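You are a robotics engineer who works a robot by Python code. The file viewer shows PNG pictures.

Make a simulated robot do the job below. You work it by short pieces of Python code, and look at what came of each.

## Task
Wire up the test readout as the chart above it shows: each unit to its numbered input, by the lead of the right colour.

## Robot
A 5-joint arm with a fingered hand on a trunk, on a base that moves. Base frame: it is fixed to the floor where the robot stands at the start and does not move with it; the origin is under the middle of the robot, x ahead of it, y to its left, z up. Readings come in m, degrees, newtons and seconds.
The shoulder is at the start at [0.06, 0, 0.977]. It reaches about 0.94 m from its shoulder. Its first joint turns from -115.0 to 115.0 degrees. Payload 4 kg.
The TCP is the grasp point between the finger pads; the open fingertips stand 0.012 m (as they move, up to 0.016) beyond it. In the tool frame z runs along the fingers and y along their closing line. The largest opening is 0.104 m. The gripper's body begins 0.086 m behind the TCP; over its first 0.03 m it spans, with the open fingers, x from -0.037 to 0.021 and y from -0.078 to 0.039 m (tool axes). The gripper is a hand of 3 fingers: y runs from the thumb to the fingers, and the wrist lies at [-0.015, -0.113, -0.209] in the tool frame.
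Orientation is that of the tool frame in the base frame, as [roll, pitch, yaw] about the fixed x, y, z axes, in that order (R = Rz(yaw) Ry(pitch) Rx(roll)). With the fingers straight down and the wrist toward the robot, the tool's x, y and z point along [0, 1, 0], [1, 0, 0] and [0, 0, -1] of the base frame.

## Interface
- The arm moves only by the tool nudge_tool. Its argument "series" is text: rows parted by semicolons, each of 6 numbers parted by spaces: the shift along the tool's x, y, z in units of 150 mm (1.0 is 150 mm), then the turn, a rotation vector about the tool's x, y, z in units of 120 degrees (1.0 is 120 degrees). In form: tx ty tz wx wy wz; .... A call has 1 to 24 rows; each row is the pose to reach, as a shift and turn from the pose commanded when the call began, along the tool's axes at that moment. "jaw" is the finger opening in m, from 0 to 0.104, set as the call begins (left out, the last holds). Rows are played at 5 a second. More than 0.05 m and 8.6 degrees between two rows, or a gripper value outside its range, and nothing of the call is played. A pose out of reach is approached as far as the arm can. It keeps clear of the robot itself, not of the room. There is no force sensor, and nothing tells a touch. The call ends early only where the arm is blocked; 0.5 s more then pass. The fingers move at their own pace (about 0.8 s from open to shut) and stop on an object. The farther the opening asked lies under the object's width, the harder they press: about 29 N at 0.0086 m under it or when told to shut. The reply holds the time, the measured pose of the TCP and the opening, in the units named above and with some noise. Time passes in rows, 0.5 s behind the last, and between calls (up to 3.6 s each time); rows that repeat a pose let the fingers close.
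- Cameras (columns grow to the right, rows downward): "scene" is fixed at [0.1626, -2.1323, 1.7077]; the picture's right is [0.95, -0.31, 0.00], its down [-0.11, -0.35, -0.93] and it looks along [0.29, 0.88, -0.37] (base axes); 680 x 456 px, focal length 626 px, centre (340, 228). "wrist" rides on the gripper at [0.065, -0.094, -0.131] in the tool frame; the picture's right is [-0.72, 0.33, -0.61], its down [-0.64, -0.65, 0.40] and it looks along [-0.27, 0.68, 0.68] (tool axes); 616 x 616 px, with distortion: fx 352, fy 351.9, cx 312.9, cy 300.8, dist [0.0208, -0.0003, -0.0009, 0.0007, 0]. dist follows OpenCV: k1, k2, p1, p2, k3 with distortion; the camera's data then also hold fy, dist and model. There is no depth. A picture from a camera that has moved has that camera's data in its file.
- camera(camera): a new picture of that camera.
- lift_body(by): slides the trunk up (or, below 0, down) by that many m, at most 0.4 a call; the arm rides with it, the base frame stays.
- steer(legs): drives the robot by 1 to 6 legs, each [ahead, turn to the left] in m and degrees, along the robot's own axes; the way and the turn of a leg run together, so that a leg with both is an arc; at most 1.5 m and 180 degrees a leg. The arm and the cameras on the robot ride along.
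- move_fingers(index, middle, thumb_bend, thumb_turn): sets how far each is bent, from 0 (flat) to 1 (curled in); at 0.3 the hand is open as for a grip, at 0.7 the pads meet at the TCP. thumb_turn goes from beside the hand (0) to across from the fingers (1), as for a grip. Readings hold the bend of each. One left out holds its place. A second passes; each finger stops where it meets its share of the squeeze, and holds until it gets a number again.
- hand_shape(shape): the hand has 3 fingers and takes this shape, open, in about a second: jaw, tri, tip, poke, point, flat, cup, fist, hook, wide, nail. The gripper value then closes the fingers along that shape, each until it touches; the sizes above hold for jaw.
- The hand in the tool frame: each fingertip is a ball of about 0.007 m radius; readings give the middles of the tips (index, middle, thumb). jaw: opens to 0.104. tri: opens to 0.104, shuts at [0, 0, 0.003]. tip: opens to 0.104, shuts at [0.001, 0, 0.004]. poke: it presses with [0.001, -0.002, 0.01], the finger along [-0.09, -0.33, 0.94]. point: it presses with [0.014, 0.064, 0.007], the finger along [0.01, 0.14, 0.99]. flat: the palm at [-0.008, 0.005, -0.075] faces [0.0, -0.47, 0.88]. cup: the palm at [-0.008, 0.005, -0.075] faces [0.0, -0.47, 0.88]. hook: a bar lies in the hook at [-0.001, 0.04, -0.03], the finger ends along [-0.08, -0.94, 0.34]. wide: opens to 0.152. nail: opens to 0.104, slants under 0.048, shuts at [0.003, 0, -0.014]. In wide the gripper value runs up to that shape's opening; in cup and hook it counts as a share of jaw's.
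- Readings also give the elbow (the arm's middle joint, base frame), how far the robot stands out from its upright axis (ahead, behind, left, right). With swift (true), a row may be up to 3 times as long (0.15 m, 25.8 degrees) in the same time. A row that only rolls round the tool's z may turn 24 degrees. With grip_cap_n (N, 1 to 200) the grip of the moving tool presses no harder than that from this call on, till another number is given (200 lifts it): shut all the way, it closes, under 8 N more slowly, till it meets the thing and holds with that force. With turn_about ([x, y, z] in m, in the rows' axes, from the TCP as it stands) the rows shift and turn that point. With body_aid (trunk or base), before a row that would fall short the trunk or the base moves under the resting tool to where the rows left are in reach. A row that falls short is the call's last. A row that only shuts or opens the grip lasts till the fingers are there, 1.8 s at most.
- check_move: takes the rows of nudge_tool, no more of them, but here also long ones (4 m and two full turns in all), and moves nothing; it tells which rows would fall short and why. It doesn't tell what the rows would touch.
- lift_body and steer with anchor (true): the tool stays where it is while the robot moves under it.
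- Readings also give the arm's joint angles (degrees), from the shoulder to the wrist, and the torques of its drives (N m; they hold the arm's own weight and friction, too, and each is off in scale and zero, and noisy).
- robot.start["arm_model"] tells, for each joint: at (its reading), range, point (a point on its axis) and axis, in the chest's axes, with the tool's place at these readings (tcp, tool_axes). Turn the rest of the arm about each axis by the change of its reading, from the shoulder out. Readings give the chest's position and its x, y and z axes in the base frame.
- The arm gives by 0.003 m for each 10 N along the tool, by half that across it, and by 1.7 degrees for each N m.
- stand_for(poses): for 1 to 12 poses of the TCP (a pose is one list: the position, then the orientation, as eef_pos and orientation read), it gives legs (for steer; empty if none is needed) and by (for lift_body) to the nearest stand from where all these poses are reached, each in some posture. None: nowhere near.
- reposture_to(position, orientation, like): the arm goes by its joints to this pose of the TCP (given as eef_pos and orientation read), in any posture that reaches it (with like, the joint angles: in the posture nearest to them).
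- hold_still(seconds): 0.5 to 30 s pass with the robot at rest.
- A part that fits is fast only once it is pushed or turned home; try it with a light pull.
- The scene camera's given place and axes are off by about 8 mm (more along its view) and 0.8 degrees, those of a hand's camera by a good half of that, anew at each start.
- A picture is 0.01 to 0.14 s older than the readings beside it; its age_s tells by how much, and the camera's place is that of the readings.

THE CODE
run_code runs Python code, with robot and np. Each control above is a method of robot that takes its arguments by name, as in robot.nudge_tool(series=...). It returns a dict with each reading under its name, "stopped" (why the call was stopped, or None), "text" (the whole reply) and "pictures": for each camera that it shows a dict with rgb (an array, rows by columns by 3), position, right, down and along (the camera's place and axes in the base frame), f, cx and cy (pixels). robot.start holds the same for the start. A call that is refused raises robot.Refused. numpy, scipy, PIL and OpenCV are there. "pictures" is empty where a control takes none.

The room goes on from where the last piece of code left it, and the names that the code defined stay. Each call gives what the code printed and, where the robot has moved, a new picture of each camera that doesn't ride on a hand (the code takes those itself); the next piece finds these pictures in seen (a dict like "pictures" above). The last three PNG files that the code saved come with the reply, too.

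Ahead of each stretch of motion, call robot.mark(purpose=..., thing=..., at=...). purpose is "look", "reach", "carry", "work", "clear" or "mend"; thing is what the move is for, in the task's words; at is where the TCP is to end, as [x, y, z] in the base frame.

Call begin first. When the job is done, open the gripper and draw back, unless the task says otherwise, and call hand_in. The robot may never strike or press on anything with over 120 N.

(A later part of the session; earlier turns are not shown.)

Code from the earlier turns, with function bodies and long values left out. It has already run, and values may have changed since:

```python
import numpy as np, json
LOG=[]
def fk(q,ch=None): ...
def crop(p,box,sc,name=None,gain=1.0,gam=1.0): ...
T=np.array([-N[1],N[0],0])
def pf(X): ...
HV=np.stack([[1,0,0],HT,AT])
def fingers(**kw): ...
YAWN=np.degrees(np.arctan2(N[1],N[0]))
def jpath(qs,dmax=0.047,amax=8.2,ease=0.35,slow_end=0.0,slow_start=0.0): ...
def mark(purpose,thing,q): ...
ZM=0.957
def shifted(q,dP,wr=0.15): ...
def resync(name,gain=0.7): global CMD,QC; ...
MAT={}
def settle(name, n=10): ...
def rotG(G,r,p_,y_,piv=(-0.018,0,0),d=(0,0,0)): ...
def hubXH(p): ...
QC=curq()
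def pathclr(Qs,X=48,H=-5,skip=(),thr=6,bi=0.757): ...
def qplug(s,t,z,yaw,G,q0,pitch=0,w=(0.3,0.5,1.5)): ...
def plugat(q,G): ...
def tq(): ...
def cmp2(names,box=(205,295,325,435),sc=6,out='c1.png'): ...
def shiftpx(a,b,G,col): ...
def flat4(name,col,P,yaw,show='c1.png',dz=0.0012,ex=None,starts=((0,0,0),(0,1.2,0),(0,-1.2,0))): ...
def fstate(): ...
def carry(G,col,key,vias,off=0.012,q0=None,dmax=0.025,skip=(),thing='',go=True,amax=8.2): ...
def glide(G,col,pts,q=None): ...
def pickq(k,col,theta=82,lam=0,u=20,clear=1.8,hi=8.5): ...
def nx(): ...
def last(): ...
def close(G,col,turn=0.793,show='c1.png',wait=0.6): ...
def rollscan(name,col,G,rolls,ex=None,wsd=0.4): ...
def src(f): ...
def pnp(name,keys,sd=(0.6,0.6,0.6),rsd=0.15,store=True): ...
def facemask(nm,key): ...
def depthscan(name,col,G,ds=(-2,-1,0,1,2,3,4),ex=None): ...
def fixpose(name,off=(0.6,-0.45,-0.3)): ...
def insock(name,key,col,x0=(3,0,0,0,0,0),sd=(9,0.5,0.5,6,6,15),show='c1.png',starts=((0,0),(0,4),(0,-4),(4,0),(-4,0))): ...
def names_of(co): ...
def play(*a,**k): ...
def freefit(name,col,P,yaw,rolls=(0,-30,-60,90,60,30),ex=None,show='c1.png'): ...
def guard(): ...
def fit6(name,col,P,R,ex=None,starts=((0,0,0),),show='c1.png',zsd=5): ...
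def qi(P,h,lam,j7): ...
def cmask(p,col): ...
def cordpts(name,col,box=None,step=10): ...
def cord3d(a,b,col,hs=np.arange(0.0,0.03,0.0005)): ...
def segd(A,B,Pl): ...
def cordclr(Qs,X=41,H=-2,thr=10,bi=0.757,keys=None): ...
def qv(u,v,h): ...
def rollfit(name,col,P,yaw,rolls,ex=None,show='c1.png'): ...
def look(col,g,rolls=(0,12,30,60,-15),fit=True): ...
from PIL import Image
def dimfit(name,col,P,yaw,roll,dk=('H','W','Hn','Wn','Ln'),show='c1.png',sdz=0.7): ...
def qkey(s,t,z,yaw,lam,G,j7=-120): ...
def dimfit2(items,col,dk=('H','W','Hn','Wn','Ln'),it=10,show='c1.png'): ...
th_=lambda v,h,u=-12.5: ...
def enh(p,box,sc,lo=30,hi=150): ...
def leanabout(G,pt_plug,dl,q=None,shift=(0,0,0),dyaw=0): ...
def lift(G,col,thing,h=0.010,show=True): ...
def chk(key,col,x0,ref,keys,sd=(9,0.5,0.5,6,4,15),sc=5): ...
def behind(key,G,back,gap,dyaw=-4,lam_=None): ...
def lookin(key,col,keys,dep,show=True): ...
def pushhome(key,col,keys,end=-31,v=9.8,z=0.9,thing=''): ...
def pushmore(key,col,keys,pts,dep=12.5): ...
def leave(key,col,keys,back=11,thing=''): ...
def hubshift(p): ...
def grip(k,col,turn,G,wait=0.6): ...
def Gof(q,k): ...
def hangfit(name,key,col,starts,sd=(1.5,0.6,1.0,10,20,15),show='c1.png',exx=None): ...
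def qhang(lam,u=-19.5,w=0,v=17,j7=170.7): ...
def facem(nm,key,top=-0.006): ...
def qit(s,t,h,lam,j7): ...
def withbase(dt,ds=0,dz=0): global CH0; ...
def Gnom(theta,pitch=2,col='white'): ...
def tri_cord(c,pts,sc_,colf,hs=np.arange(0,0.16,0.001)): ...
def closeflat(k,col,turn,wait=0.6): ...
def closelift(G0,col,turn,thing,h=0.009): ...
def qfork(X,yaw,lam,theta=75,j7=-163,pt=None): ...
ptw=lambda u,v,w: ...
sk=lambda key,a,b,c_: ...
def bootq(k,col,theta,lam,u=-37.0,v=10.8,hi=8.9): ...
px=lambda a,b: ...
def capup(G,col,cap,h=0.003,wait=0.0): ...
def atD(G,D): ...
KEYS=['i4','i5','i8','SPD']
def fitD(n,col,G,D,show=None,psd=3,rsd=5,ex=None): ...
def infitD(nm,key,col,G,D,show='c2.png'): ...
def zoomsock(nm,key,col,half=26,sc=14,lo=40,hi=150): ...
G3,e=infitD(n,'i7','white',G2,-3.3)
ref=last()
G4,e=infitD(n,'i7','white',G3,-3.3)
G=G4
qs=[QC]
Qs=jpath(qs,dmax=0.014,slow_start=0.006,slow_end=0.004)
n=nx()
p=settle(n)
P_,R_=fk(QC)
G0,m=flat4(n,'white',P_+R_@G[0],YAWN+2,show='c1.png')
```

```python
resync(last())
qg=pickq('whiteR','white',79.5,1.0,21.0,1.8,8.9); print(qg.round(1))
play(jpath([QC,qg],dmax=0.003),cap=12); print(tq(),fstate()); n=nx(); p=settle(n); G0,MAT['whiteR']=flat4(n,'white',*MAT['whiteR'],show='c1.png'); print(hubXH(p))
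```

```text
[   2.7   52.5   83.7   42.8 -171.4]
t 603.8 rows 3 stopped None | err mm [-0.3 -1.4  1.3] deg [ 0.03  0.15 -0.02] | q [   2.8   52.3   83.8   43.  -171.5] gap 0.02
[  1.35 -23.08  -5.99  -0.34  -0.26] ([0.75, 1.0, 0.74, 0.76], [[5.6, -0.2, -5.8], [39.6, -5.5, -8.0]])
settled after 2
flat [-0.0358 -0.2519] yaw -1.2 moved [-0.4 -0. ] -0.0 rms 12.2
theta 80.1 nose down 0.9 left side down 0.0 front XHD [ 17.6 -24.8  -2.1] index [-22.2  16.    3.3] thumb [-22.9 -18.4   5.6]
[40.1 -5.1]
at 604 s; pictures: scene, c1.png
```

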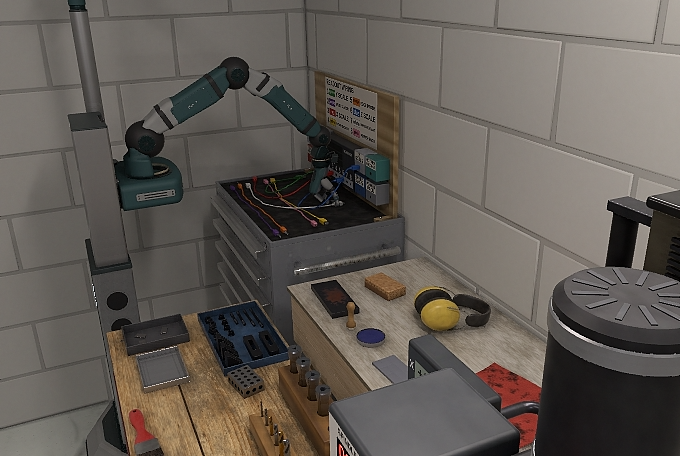

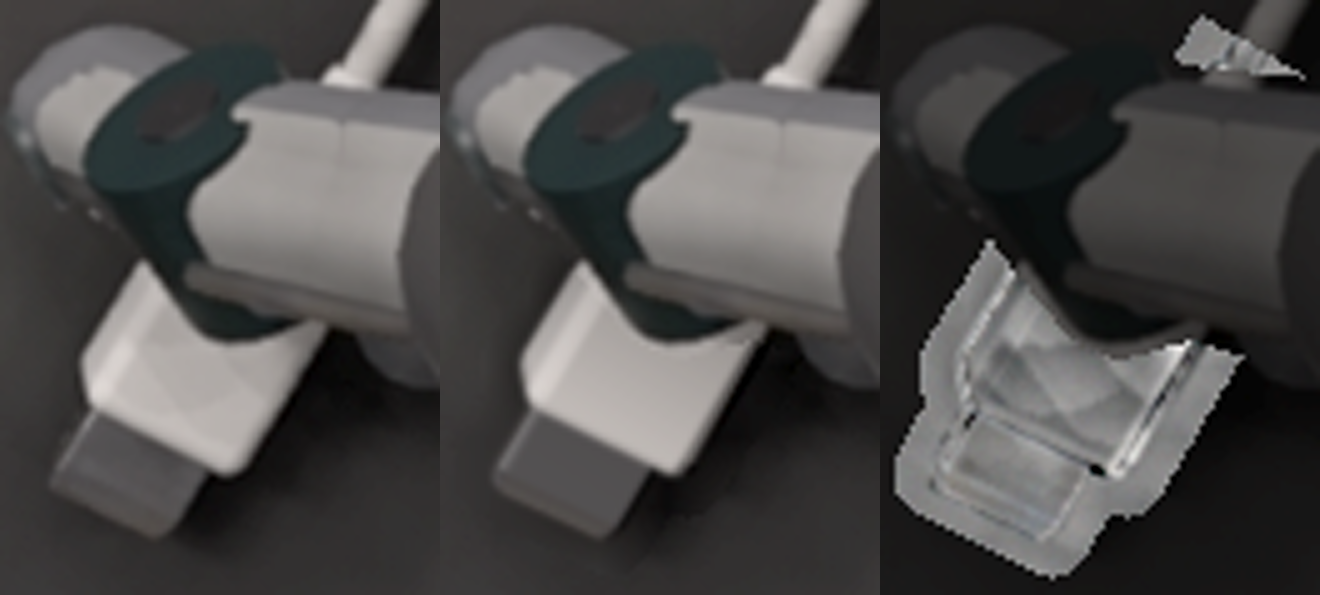

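```python
play([shifted(QC,[0,0,-0.0012]+0.0004*T)],quiet=True); n=nx(); p=settle(n,n=5); G0,MAT['whiteR']=flat4(n,'white',*MAT['whiteR'],show=None); D0=(HV@G0[0])[2]*1000
ref=last(); fingers(thumb_turn=0.795); print(tq())
Qs=[shifted(QC,v) for v in ([0,0,0.002],[0,0,0.005],[0,0,0.008])]
mark('carry','white lead, right plug',Qs[-1]); play(Qs); print(fstate()); n=nx(); p=settle(n); print('hub',hubXH(p),tq())
G=fitD(n,'white',rotG(G0,0,0,-2,d=(0,2.5,0)),D0,show='c2.png'); cmp2([ref,n],box=(195,290,345,435),sc=4)
```

```text
flat [-0.0365 -0.2517] yaw -1.1 moved [-0.7  0.2] 0.1 rms 12.1
theta 79.5 nose down 0.8 left side down 0.0 front XHD [ 17.9 -24.5  -3.7] index [-21.7  16.6   1.7] thumb [-22.8 -17.8   3.9]
bend [0.75, 1.0, 0.72, 0.8] stopped None gap 0.0134 
 tips tool [[4.7, -3.7, -2.7], [-10.5, -6.7, -56.9], [33.2, -6.8, -0.9]] 
 XHD [[4.7, -1.3, -4.4], [-10.5, 28.9, -49.5], [33.2, -4.9, -4.8]]
[  0.94 -21.51  -5.96  -0.11  -0.2 ]
t 606.5 rows 3 stopped None | err mm [-0.  -0.7  0.2] deg [0.02 0.14 0.06] | q [   2.7   51.6   83.9   43.6 -171. ] gap 0.0133
([0.75, 1.0, 0.73, 0.8], [[4.9, -0.4, -4.0], [34.1, -3.1, -5.1]])
hub [33.6 -4.9] [  1.06 -22.62  -6.51  -0.24  -0.18]
fit3 [-1.1  0.3 -0.1 -0.1  1.8 -3.6] sd [0.1 0.  0.1 0.4 0.7 0.2] rms 12.46 [(np.float64(12.47), [0.7, 1.8, -3.6]), (np.float64(12.47), [0.3, 2.3, -3.5])]
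theta 85.0 nose down 2.7 left side down 0.2 front XHD [ 17.  -23.2  -3.1] index [-21.7  14.1  -0.1] thumb [-21.5 -15.3   0.9]
at 607 s; pictures: scene, c2.png, c1.png
```

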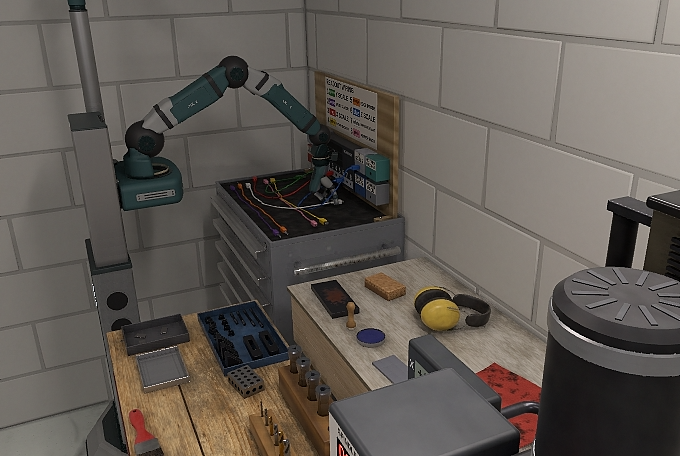

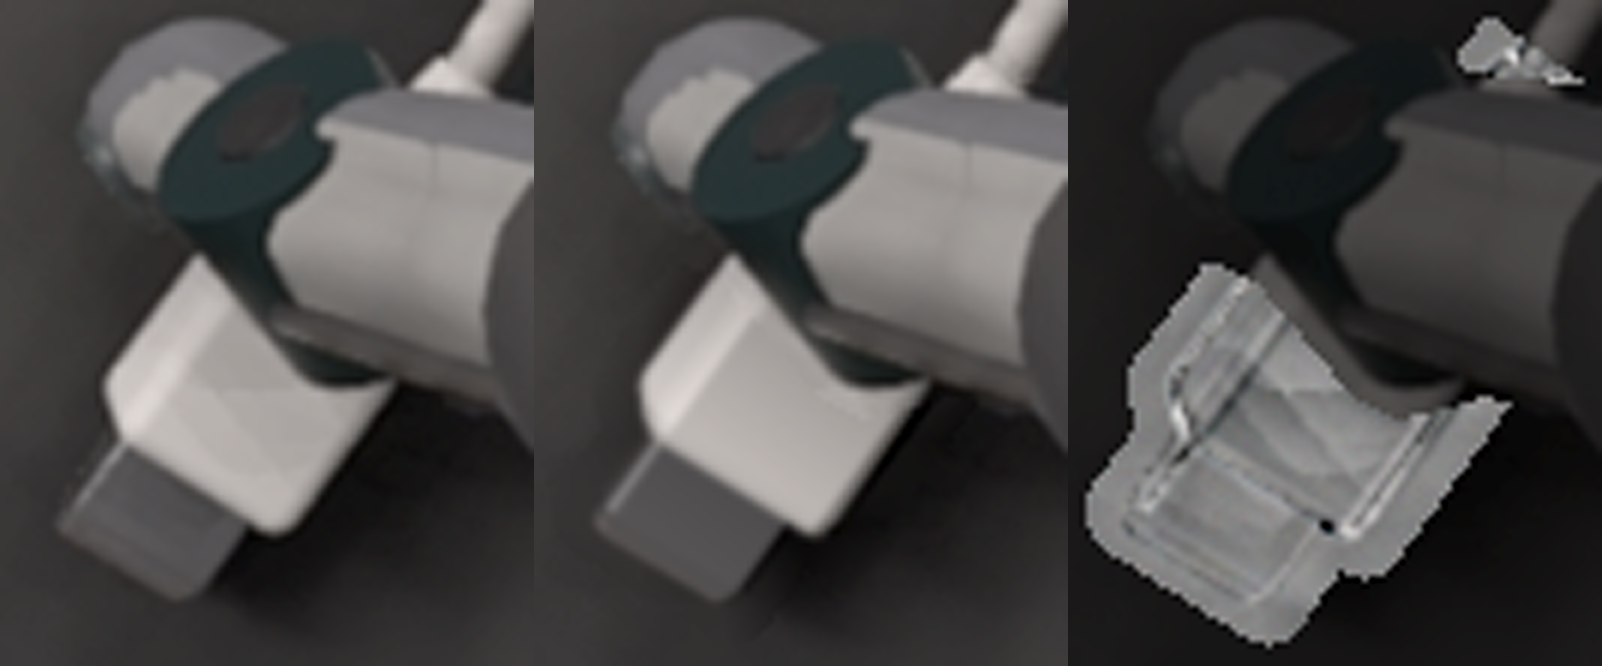

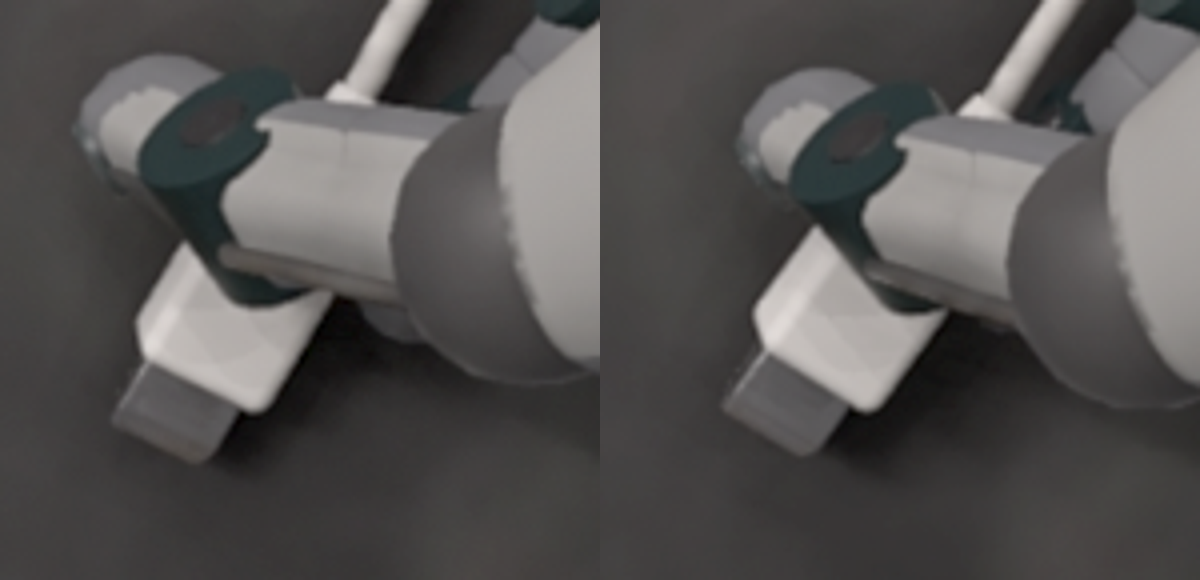

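```python
resync(last()); print(plugat(QC,G))
Qs=carry(G,'white','i7',[(-.033,-.250,1.005,-4),(-.027,-.242,1.024,-4),(-.021,-.228,1.030,-4)],off=0.004,dmax=0.012,skip=('whiteR',),go=False); print(cordclr(Qs,33,-8,thr=5))
mark('carry','white lead, right plug',Qs[-1]); play(Qs); print(fstate())
ref=last(); n=nx(); p=settle(n); pnp(n,KEYS); print(tq(),hubXH(p),shiftpx(ref,n,G,'white'))
G,e=infitD(n,'i7','white',G,-3.1)
cmp2([ref,n],out='c1.png',box=(205,290,325,435),sc=6)
```

```text
(array([-0.037 , -0.2504,  0.9733]), array([-6.7,  1.8, -0.2]))
(-0.033, -0.25, 1.005, -4) [   2.5   48.1   85.1   44.2 -170.8] [-0.   0.  -2.6]
(-0.027, -0.242, 1.024, -4) [   1.8   46.9   83.7   46.8 -170.8] [-0.   0.  -1.9]
(-0.021, -0.228, 1.03, -4) [   0.5   47.    82.3   48.  -170.8] [-0.   0.  -0.6]
i7 [  -0.2   48.2   80.    49.1 -170.8] [-0.   0.  -3.9]
8 [(1.4, 'idx1', 'in i6', 7), (2.8, 'idx2', 'boot i6', 7), (3.4, 'idx1', 'boot i6', 7)]
[]
t 608.6 rows 8 stopped None | err mm [-1.5 -0.7  0.8] deg [-0.01  0.   -0.37] | q [  -0.1   47.9   80.4   49.1 -170.5] gap 0.0133
([0.75, 1.0, 0.73, 0.8], [[4.9, -0.4, -4.0], [34.1, -3.1, -5.1]])
pnp [ 0.44 -0.82  0.6  -0.13 -0.04 -0.04] res px [-0.08  0.1   0.04 -0.13  0.07  0.07 -0.07 -0.04]
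[  1.12 -23.18  -6.83  -0.39  -0.21] [33.6 -4.9] [[0.1, -0.1], [0.0, 0.1]]
fit3 [ 0.   0.  -0.1 -0.2 -0.5  0.2] sd [0.1 0.  0.1 0.5 0.8 0.2] rms 13.75 []
theta 84.9 nose down 2.2 left side down 0.4 front XHD [ 16.9 -23.2  -3.2] index [-21.7  14.    0.1] thumb [-21.6 -15.3   1. ]
tip - socket (s,t,z) mm [-5.4 -0.7  1.3] plug ypr [-4.1 -0.5 -0.3]
at 609 s; pictures: scene, c2.png, c1.png
```

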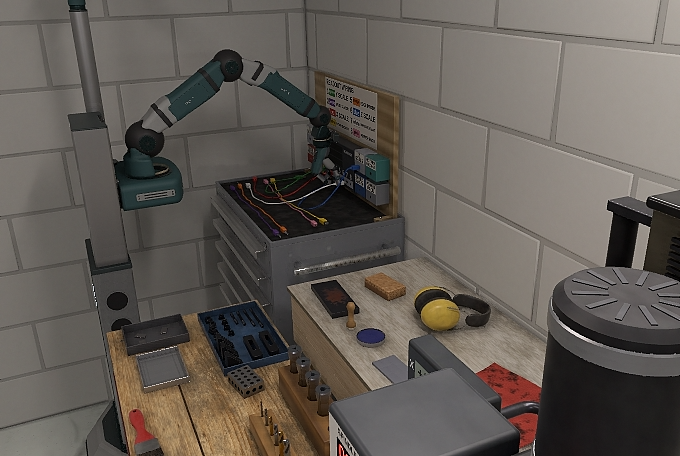

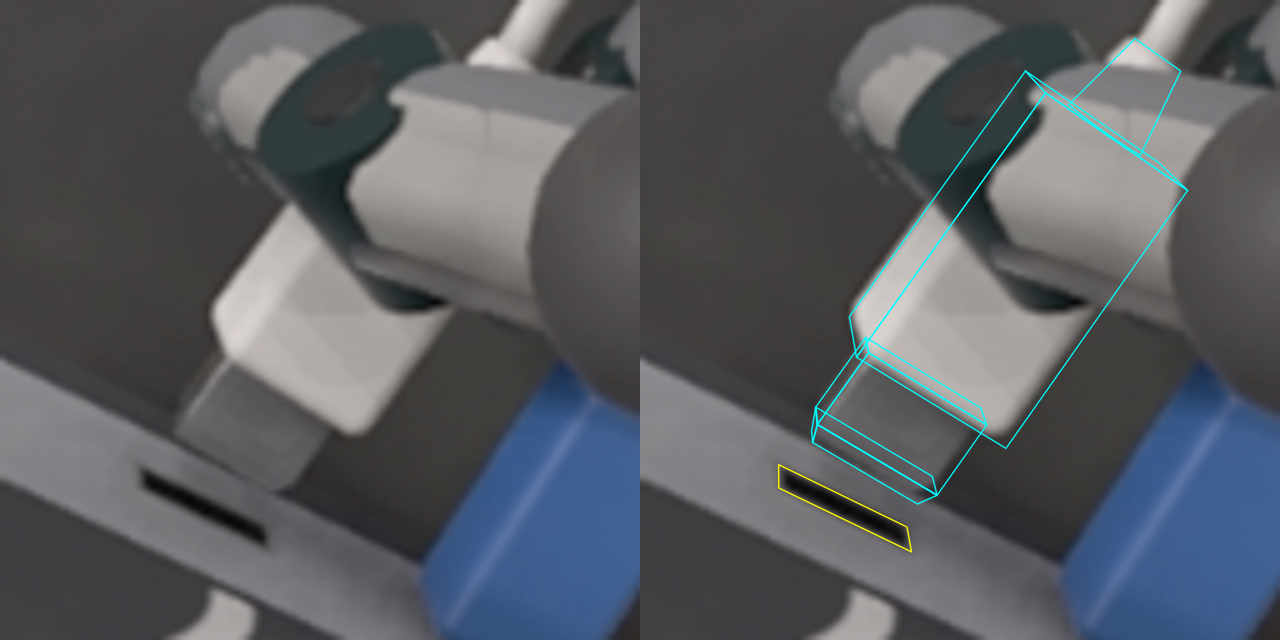

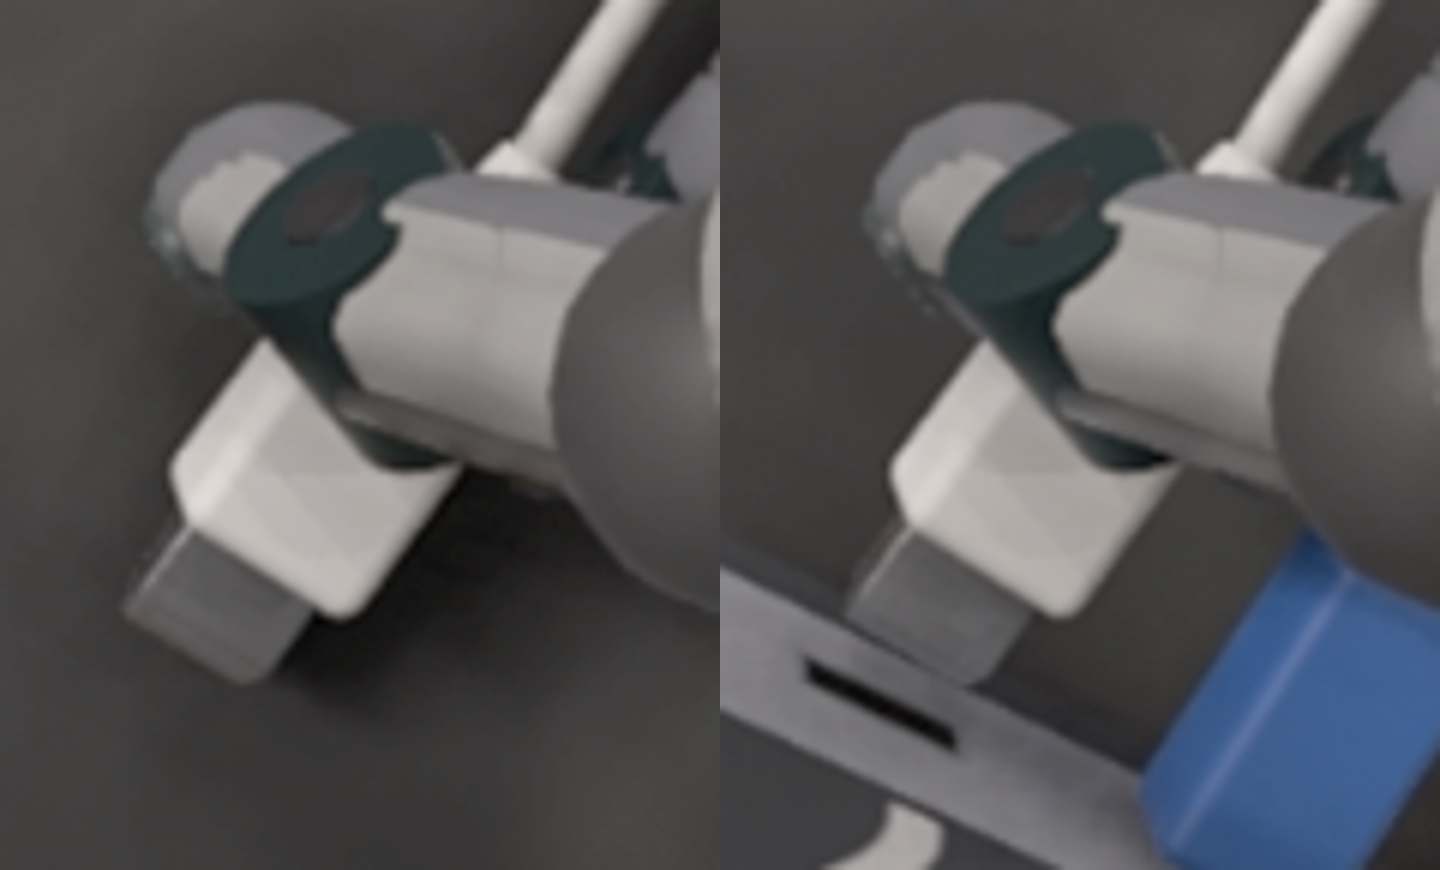

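```python
resync(last()); ref=last()
def look7(ref,G,D,key='i7',col='white'):
    n=nx(); p=settle(n); pnp(n,KEYS); print(tq(),'axial %.1f'%((abs(tq()[3])-0.28)/0.235),hubXH(p),fstate(),shiftpx(ref,n,G,col))
    G2,e=infitD(n,key,col,G,D)
    Image.fromarray(np.hstack([zoomsock(ref,key,col,lo=10,hi=120),zoomsock(n,key,col,lo=10,hi=120)])).save('c1.png'); return G2,e
Qs=glide(G,'white',[(2,0.5,-1.2),(3.8,0.6,-1.7),(5.2,0.6,-1.7),(6.2,0.5,-1.7),(7.0,0.4,-1.7)])
mark('work','white lead, right plug into input 7',Qs[-1]); play(Qs)
G1,e=look7(ref,G,-3.2)
```

```text
t 609.8 rows 5 stopped None | err mm [-0.4 -0.9  1. ] deg [-0.02 -0.02 -0.08] | q [  -0.2   49.    78.5   49.9 -170.4] gap 0.013
settled after 2
pnp [-0.55 -0.37 -0.23  0.    0.   -0.06] res px [-0.06  0.06  0.07 -0.07 -0.02 -0.01  0.   -0.01]
[  1.18 -22.7   -8.38  -0.87  -0.32] axial 2.5 [33.5 -3.9] ([0.74, 1.0, 0.74, 0.8], [[6.3, -0.5, -3.4], [34.3, -1.1, -4.0]]) [[-1.4, -0.4], [-1.8, 0.1]]
fit3 [-1.8 -0.2 -0.  -1.5  2.   1.2] sd [0.1 0.1 0.1 0.5 1.  0.3] rms 15.06 []
theta 83.6 nose down 4.2 left side down 1.8 front XHD [ 16.9 -21.4  -2.6] index [-19.6  12.9  -0.3] thumb [-22.1 -15.   -0.7]
tip - socket (s,t,z) mm [-1.   0.2 -1.2] plug ypr [-2.9  1.6 -1.6]
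at 610 s; pictures: scene, c2.png, c1.png
```

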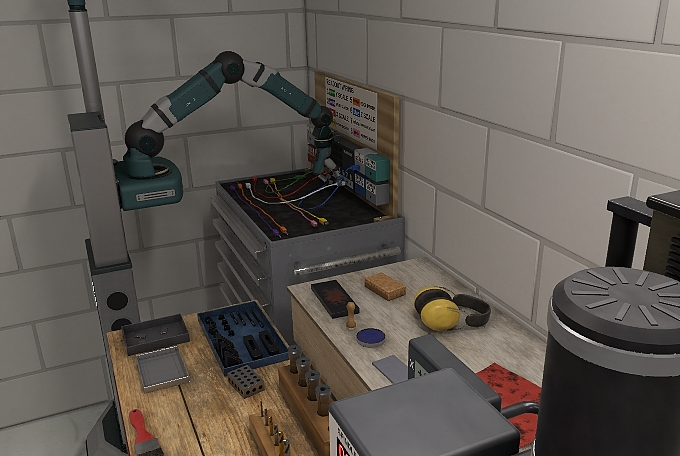

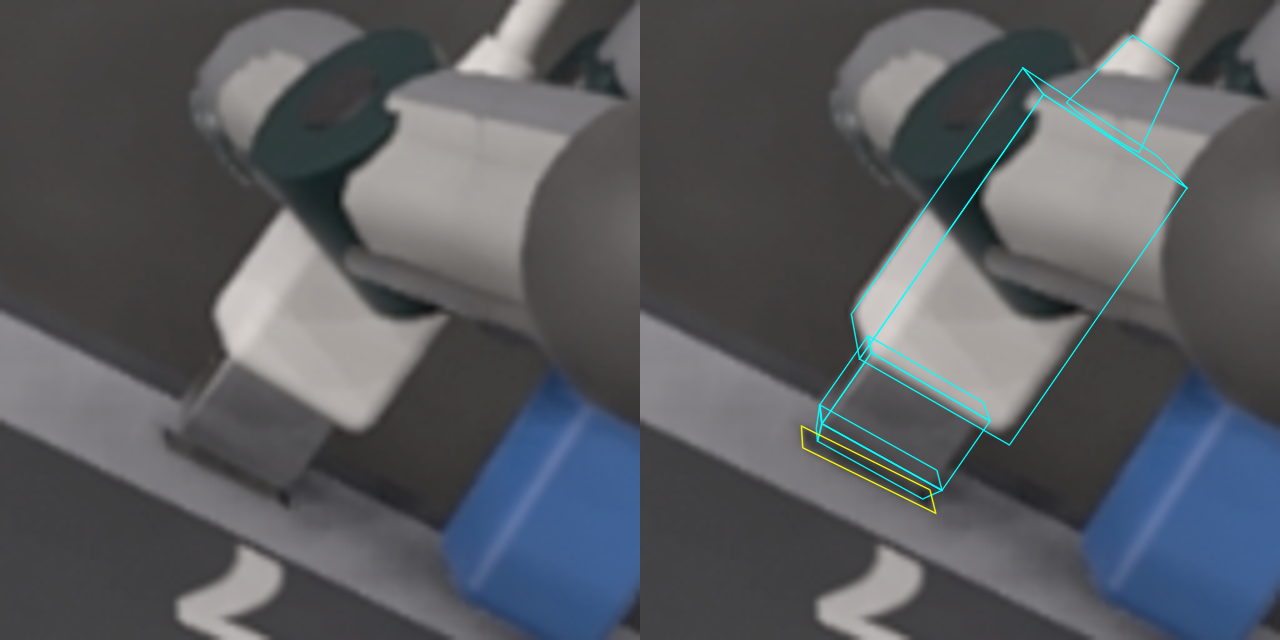

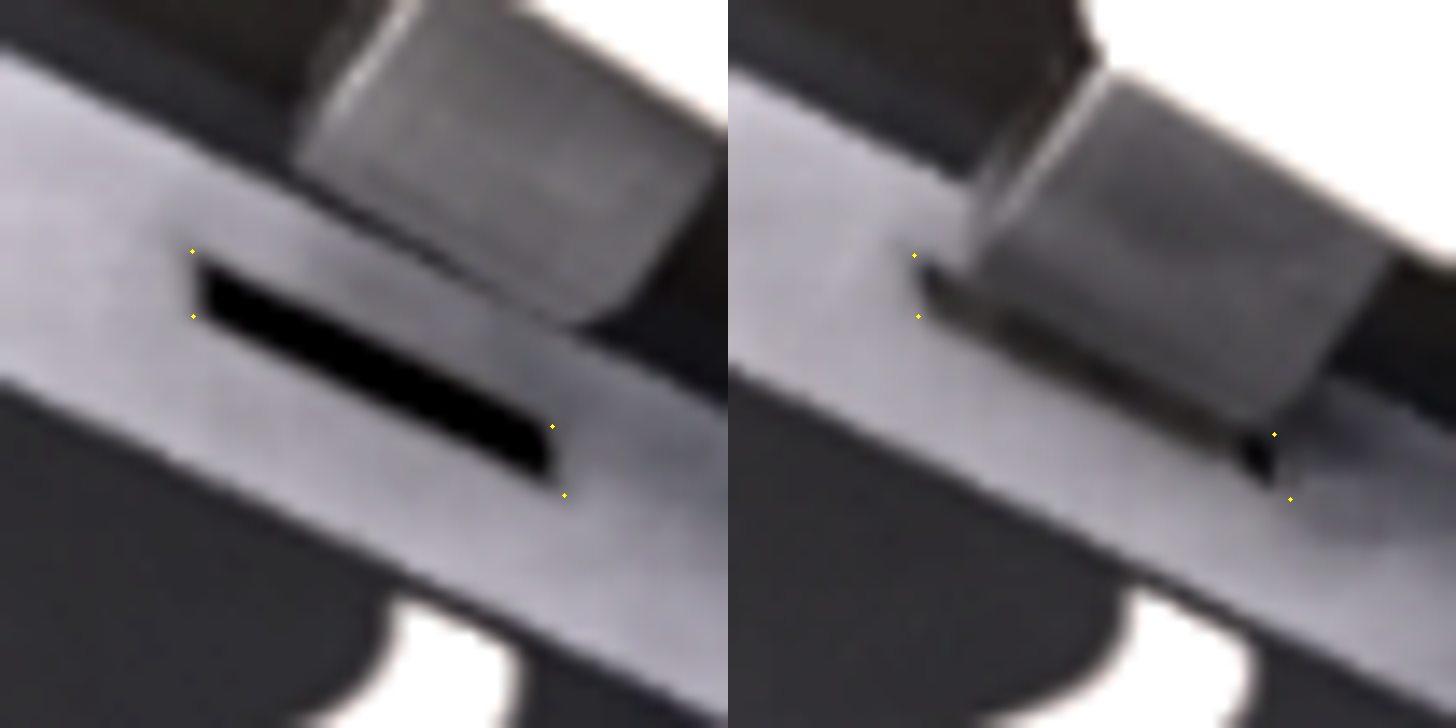

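```python
ref=last()
Qs=glide(G,'white',[(-1.6,0,0.2),(-3.0,0,0.9),(-3.0,0,2.2),(-2.0,0,2.5),(-0.8,0,2.5),(0.4,-0.1,2.5)]); play(Qs)
G2,e=look7(ref,G1,-1.0)
```

```text
t 611.4 rows 6 stopped None | err mm [-0.6 -0.8  0.9] deg [-0.03 -0.07  0.32] | q [  -0.1   48.9   78.2   50.2 -170.9] gap 0.0129
pnp [ 0.2  -0.03 -0.32  0.12  0.02  0.01] res px [-0.08 -0.01  0.17  0.03 -0.17 -0.05  0.07  0.03]
[  0.85 -23.42  -7.64  -0.83  -0.21] axial 2.3 [33.5 -4.3] ([0.74, 1.0, 0.75, 0.8], [[6.4, -0.8, -4.4], [34.3, -1.1, -4.0]]) [[0.0, 0.1], [0.0, 0.0]]
fit3 [ 0.  -0.  -0.  -0.9  0.2  0. ] sd [0.1 0.1 0.1 0.7 1.1 0.3] rms 16.37 []
theta 83.6 nose down 4.4 left side down 2.7 front XHD [ 16.5 -21.6  -0.9] index [-19.8  12.2   2.5] thumb [-22.5 -15.5   0.6]
tip - socket (s,t,z) mm [ 1.   0.7 -0.5] plug ypr [-2.4  1.7 -2.5]
at 611 s; pictures: scene, c2.png, c1.png
```

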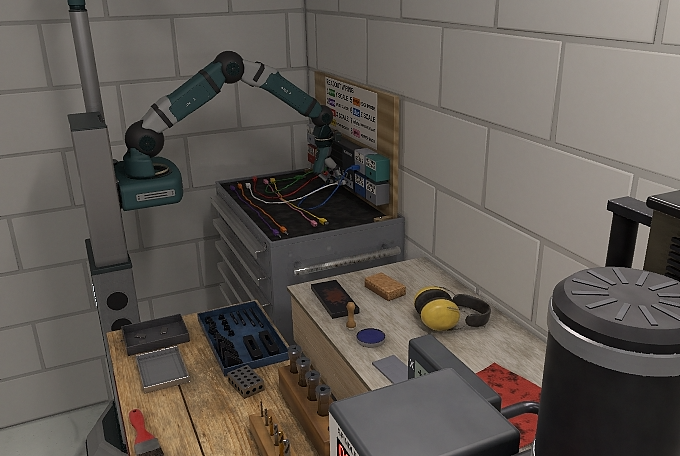

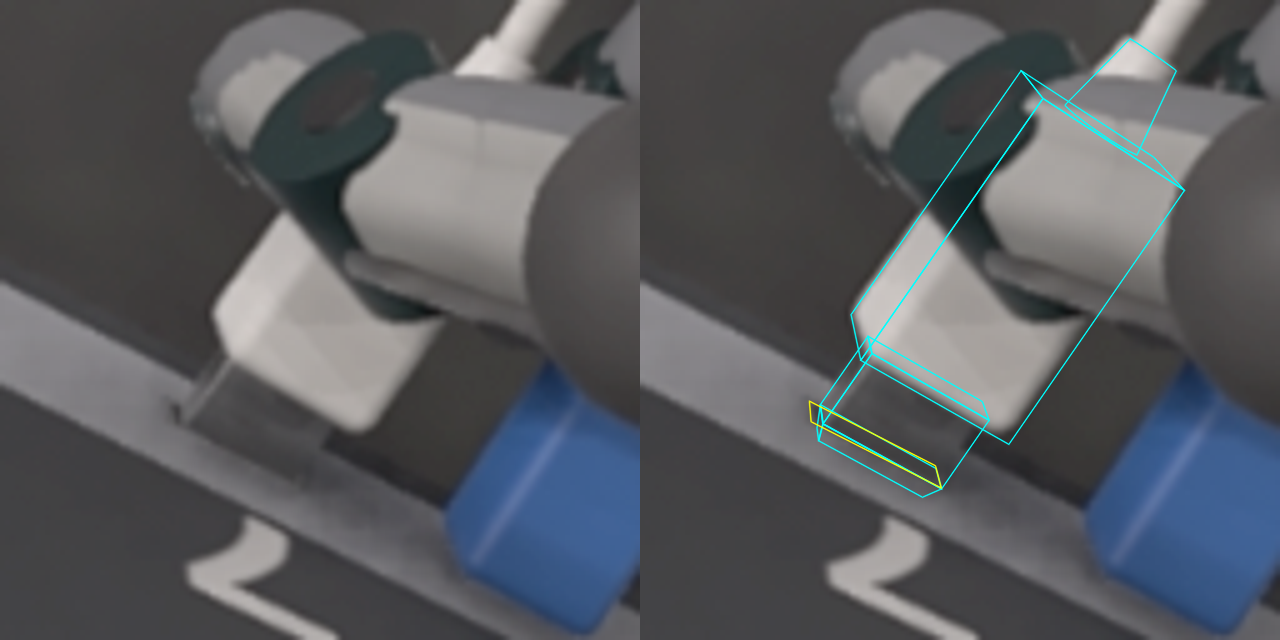

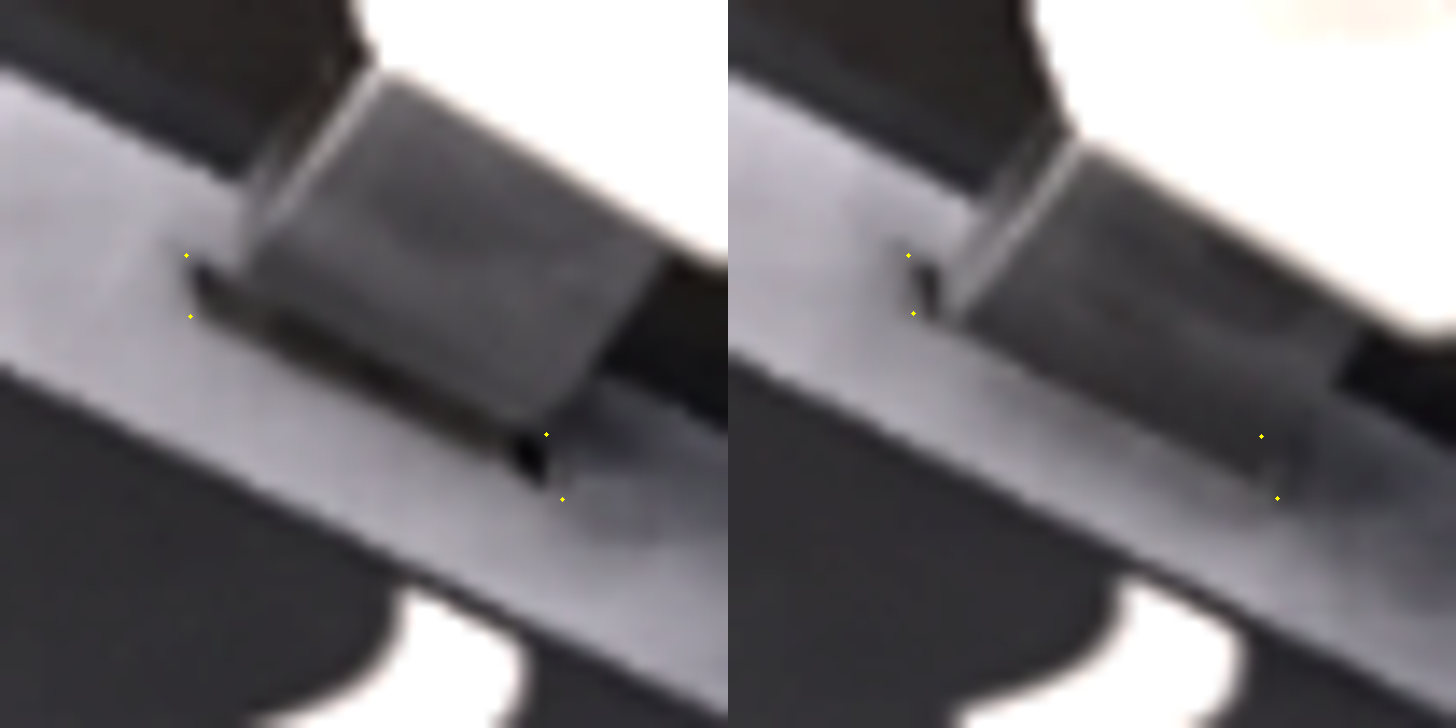

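```python
ref=last()
Qs=glide(G,'white',[(0,-0.6,0),(0.4,-1.1,0.3),(0.9,-1.2,-0.4),(1.4,-1.1,0.5),(1.9,-1.3,-0.3),(2.3,-1.2,0.2)]); play(Qs)
G3,e=look7(ref,G2,-0.9)
```

```text
t 612.7 rows 6 stopped None | err mm [-1.9  0.3  0.5] deg [-0.03 -0.02  0.37] | q [  -0.1   49.1   77.9   50.4 -171. ] gap 0.0129
settled after 5
pnp [ 0.28 -0.97 -0.18  0.06  0.01 -0.05] res px [-0.13 -0.02  0.2   0.04 -0.18 -0.04  0.06  0.01]
[  1.46 -23.39  -8.12  -1.    -0.27] axial 3.1 [33.4 -4. ] ([0.74, 1.0, 0.75, 0.8], [[6.6, 0.4, -4.0], [34.3, -1.1, -4.0]]) [[-0.3, -0.3], [-0.6, 0.2]]
fit3 [-0.4  0.1 -0.  -0.3 -0.1  1. ] sd [0.1 0.1 0.1 0.6 1.2 0.4] rms 16.51 []
theta 82.6 nose down 4.4 left side down 2.9 front XHD [ 16.1 -21.2  -0.9] index [-20.3  12.1   2.2] thumb [-22.4 -15.5   0.6]
tip - socket (s,t,z) mm [ 1.6  0.5 -0.2] plug ypr [-1.5  1.7 -2.8]
at 613 s; pictures: scene, c2.png, c1.png
```

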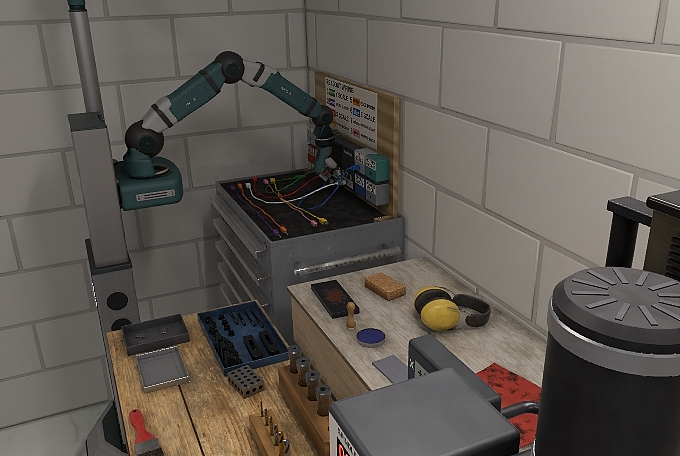

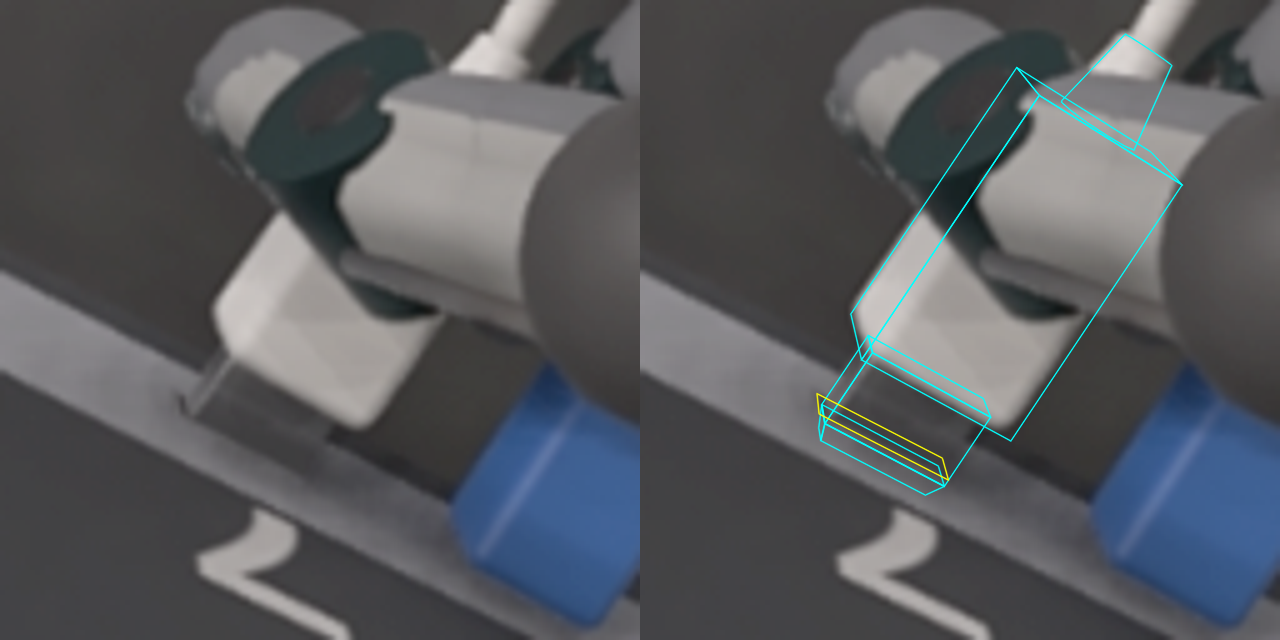

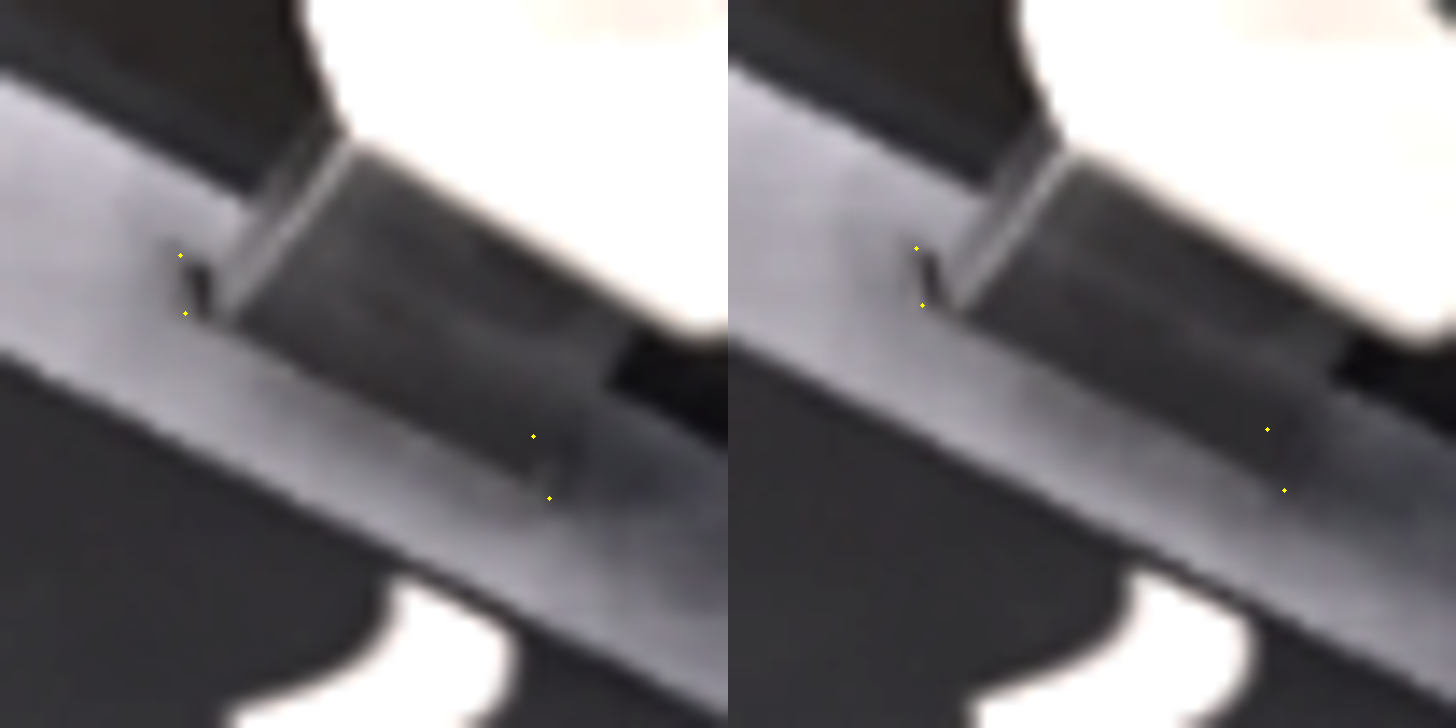

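```python
ref=last()
Qs=glide(G,'white',[(0.5,-0.4,0.4),(1.0,-0.6,-0.3),(1.5,-0.2,0.6),(2.0,-0.6,0.0),(2.5,-0.2,0.7),(3.0,-0.4,0.2)]); play(Qs)
G4,e=look7(ref,G3,-0.9)
```

```text
t 614.0 rows 6 stopped None | err mm [-2.4  0.2  0.7] deg [-0.02 -0.02  0.27] | q [   0.    49.4   77.1   50.8 -170.9] gap 0.0133
pnp [-0.04 -0.88 -0.22  0.03  0.01 -0.01] res px [-0.09  0.    0.14 -0.01 -0.12 -0.03  0.03  0.01]
[  1.03 -23.1   -9.01  -1.17  -0.32] axial 3.8 [33.4 -3.6] ([0.74, 1.0, 0.77, 0.81], [[6.6, 0.4, -4.0], [35.0, -0.5, -2.9]]) [[-1.7, -0.2], [-1.7, -0.0]]
fit3 [-1.6 -0.1 -0.  -0.5  0.4  0.5] sd [0.2 0.1 0.1 0.7 1.4 0.5] rms 16.97 []
theta 82.1 nose down 4.8 left side down 3.3 front XHD [ 16.3 -19.5  -0.9] index [-18.6  12.2   2.3] thumb [-21.5 -15.9  -0.7]
tip - socket (s,t,z) mm [ 2.   0.4 -0.1] plug ypr [-1.1  2.1 -3.2]
at 614 s; pictures: scene, c2.png, c1.png
```

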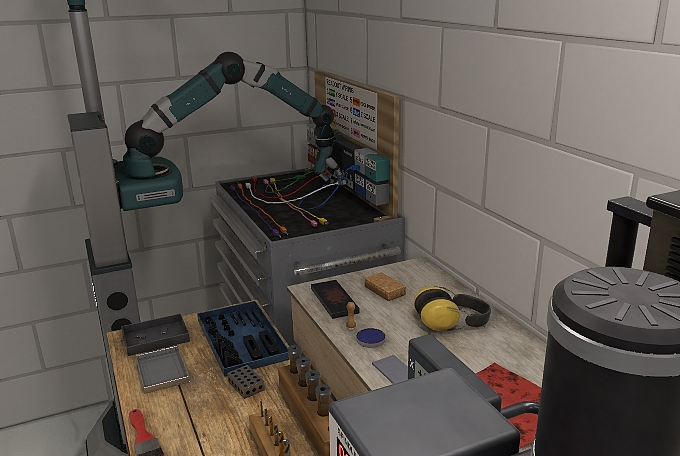

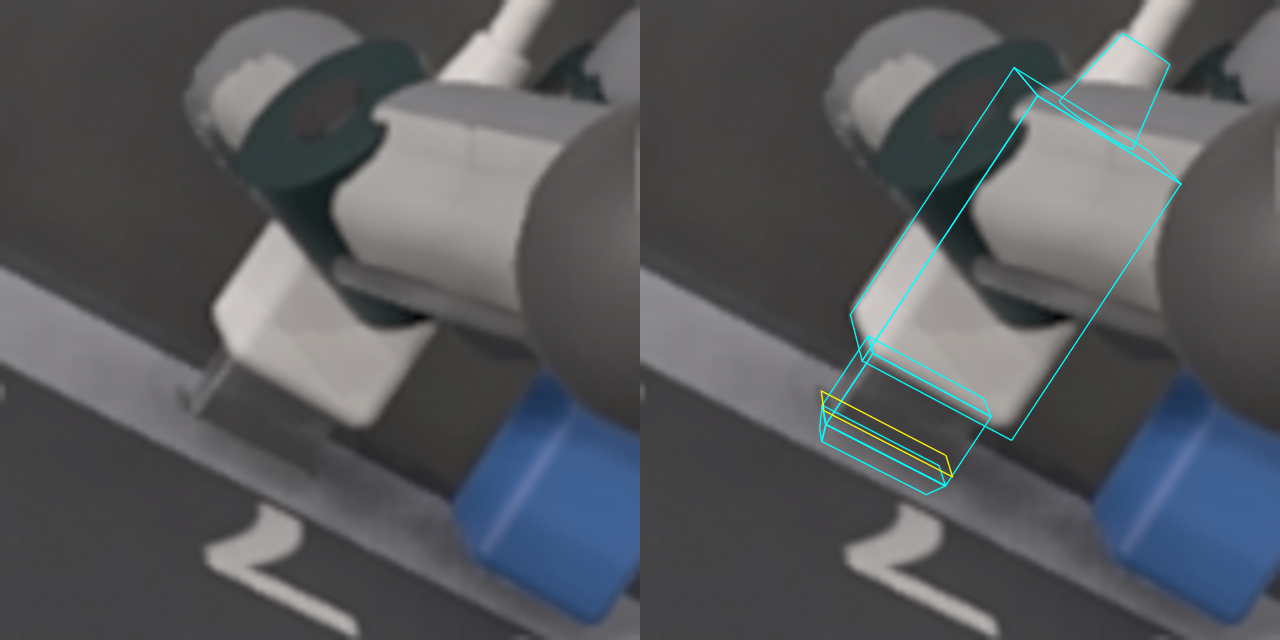

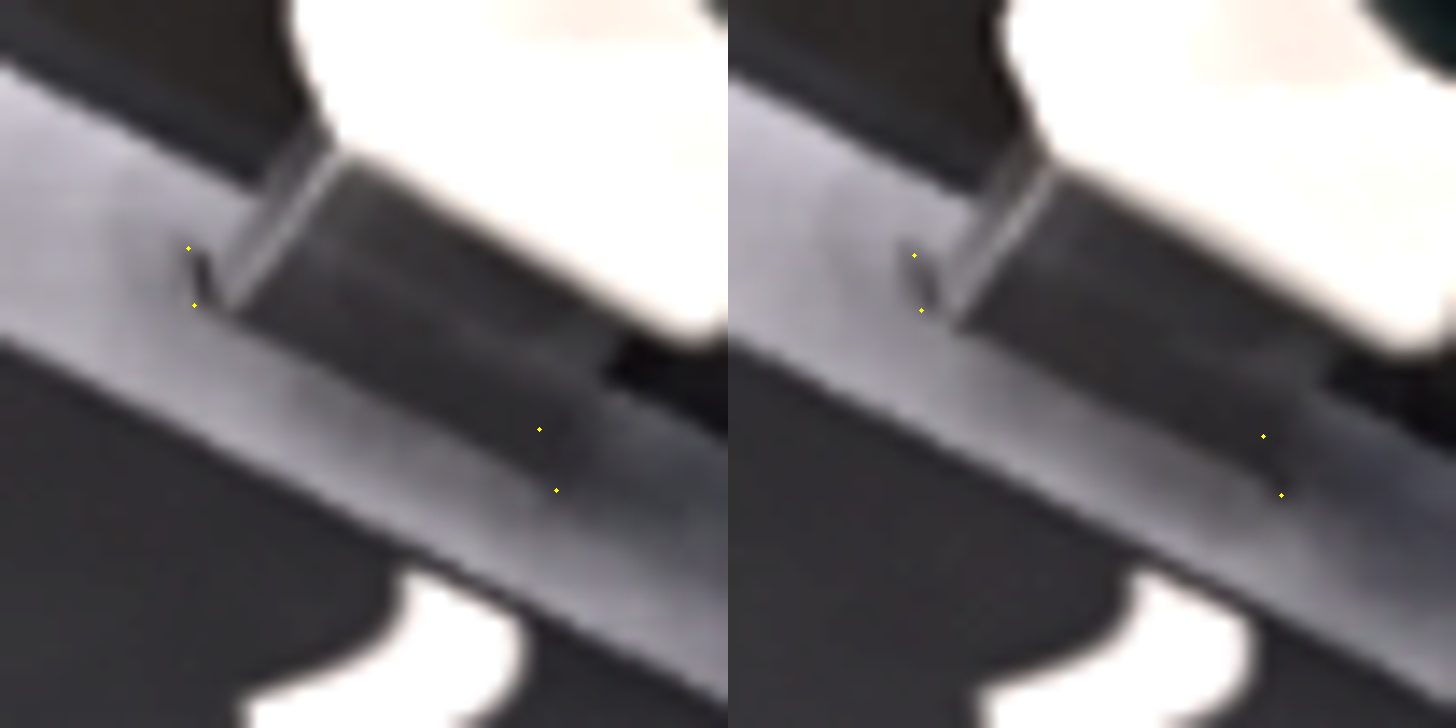

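```python
ref=last()
Qs=glide(G,'white',[(0,0,0),(0.2,-0.3,0.4),(0.7,0,-0.3),(1.2,-0.4,0.5),(1.7,0,-0.2),(2.2,-0.3,0.3)]); play(Qs,cap=200)
G5,e=look7(ref,G4,-0.9)
```

```text
t 615.7 rows 6 stopped None | err mm [-0.6  0.9  0.6] deg [-0.01 -0.17  0.22] | q [   0.    49.9   76.1   51.2 -170.9] gap 0.0139
settled after 20
pnp [ 0.83 -1.33 -0.9   0.06  0.03  0.03] res px [-0.12  0.    0.14 -0.   -0.17 -0.06  0.06  0.05]
[  1.39 -22.98  -6.96  -0.46  -0.26] axial 0.8 [32.2 -6.8] ([0.74, 1.0, 0.73, 0.81], [[3.7, 0.2, -2.3], [32.4, -4.7, -4.9]]) [[-0.2, 0.9], [5.3, -17.0]]
fit3 [ 2.5 -0.6  0.   1.3 -0.1  7.6] sd [0.5 0.4 0.1 5.2 4.5 1.5] rms 25.86 []
theta 74.5 nose down 5.0 left side down 1.4 front XHD [ 14.3 -21.7  -0.6] index [-18.4  16.    0.5] thumb [-21.5 -13.    2.1]
tip - socket (s,t,z) mm [ 8.9  3.3 -0.3] plug ypr [ 6.5  2.3 -1.6]
at 617 s; pictures: scene, c2.png, c1.png
```

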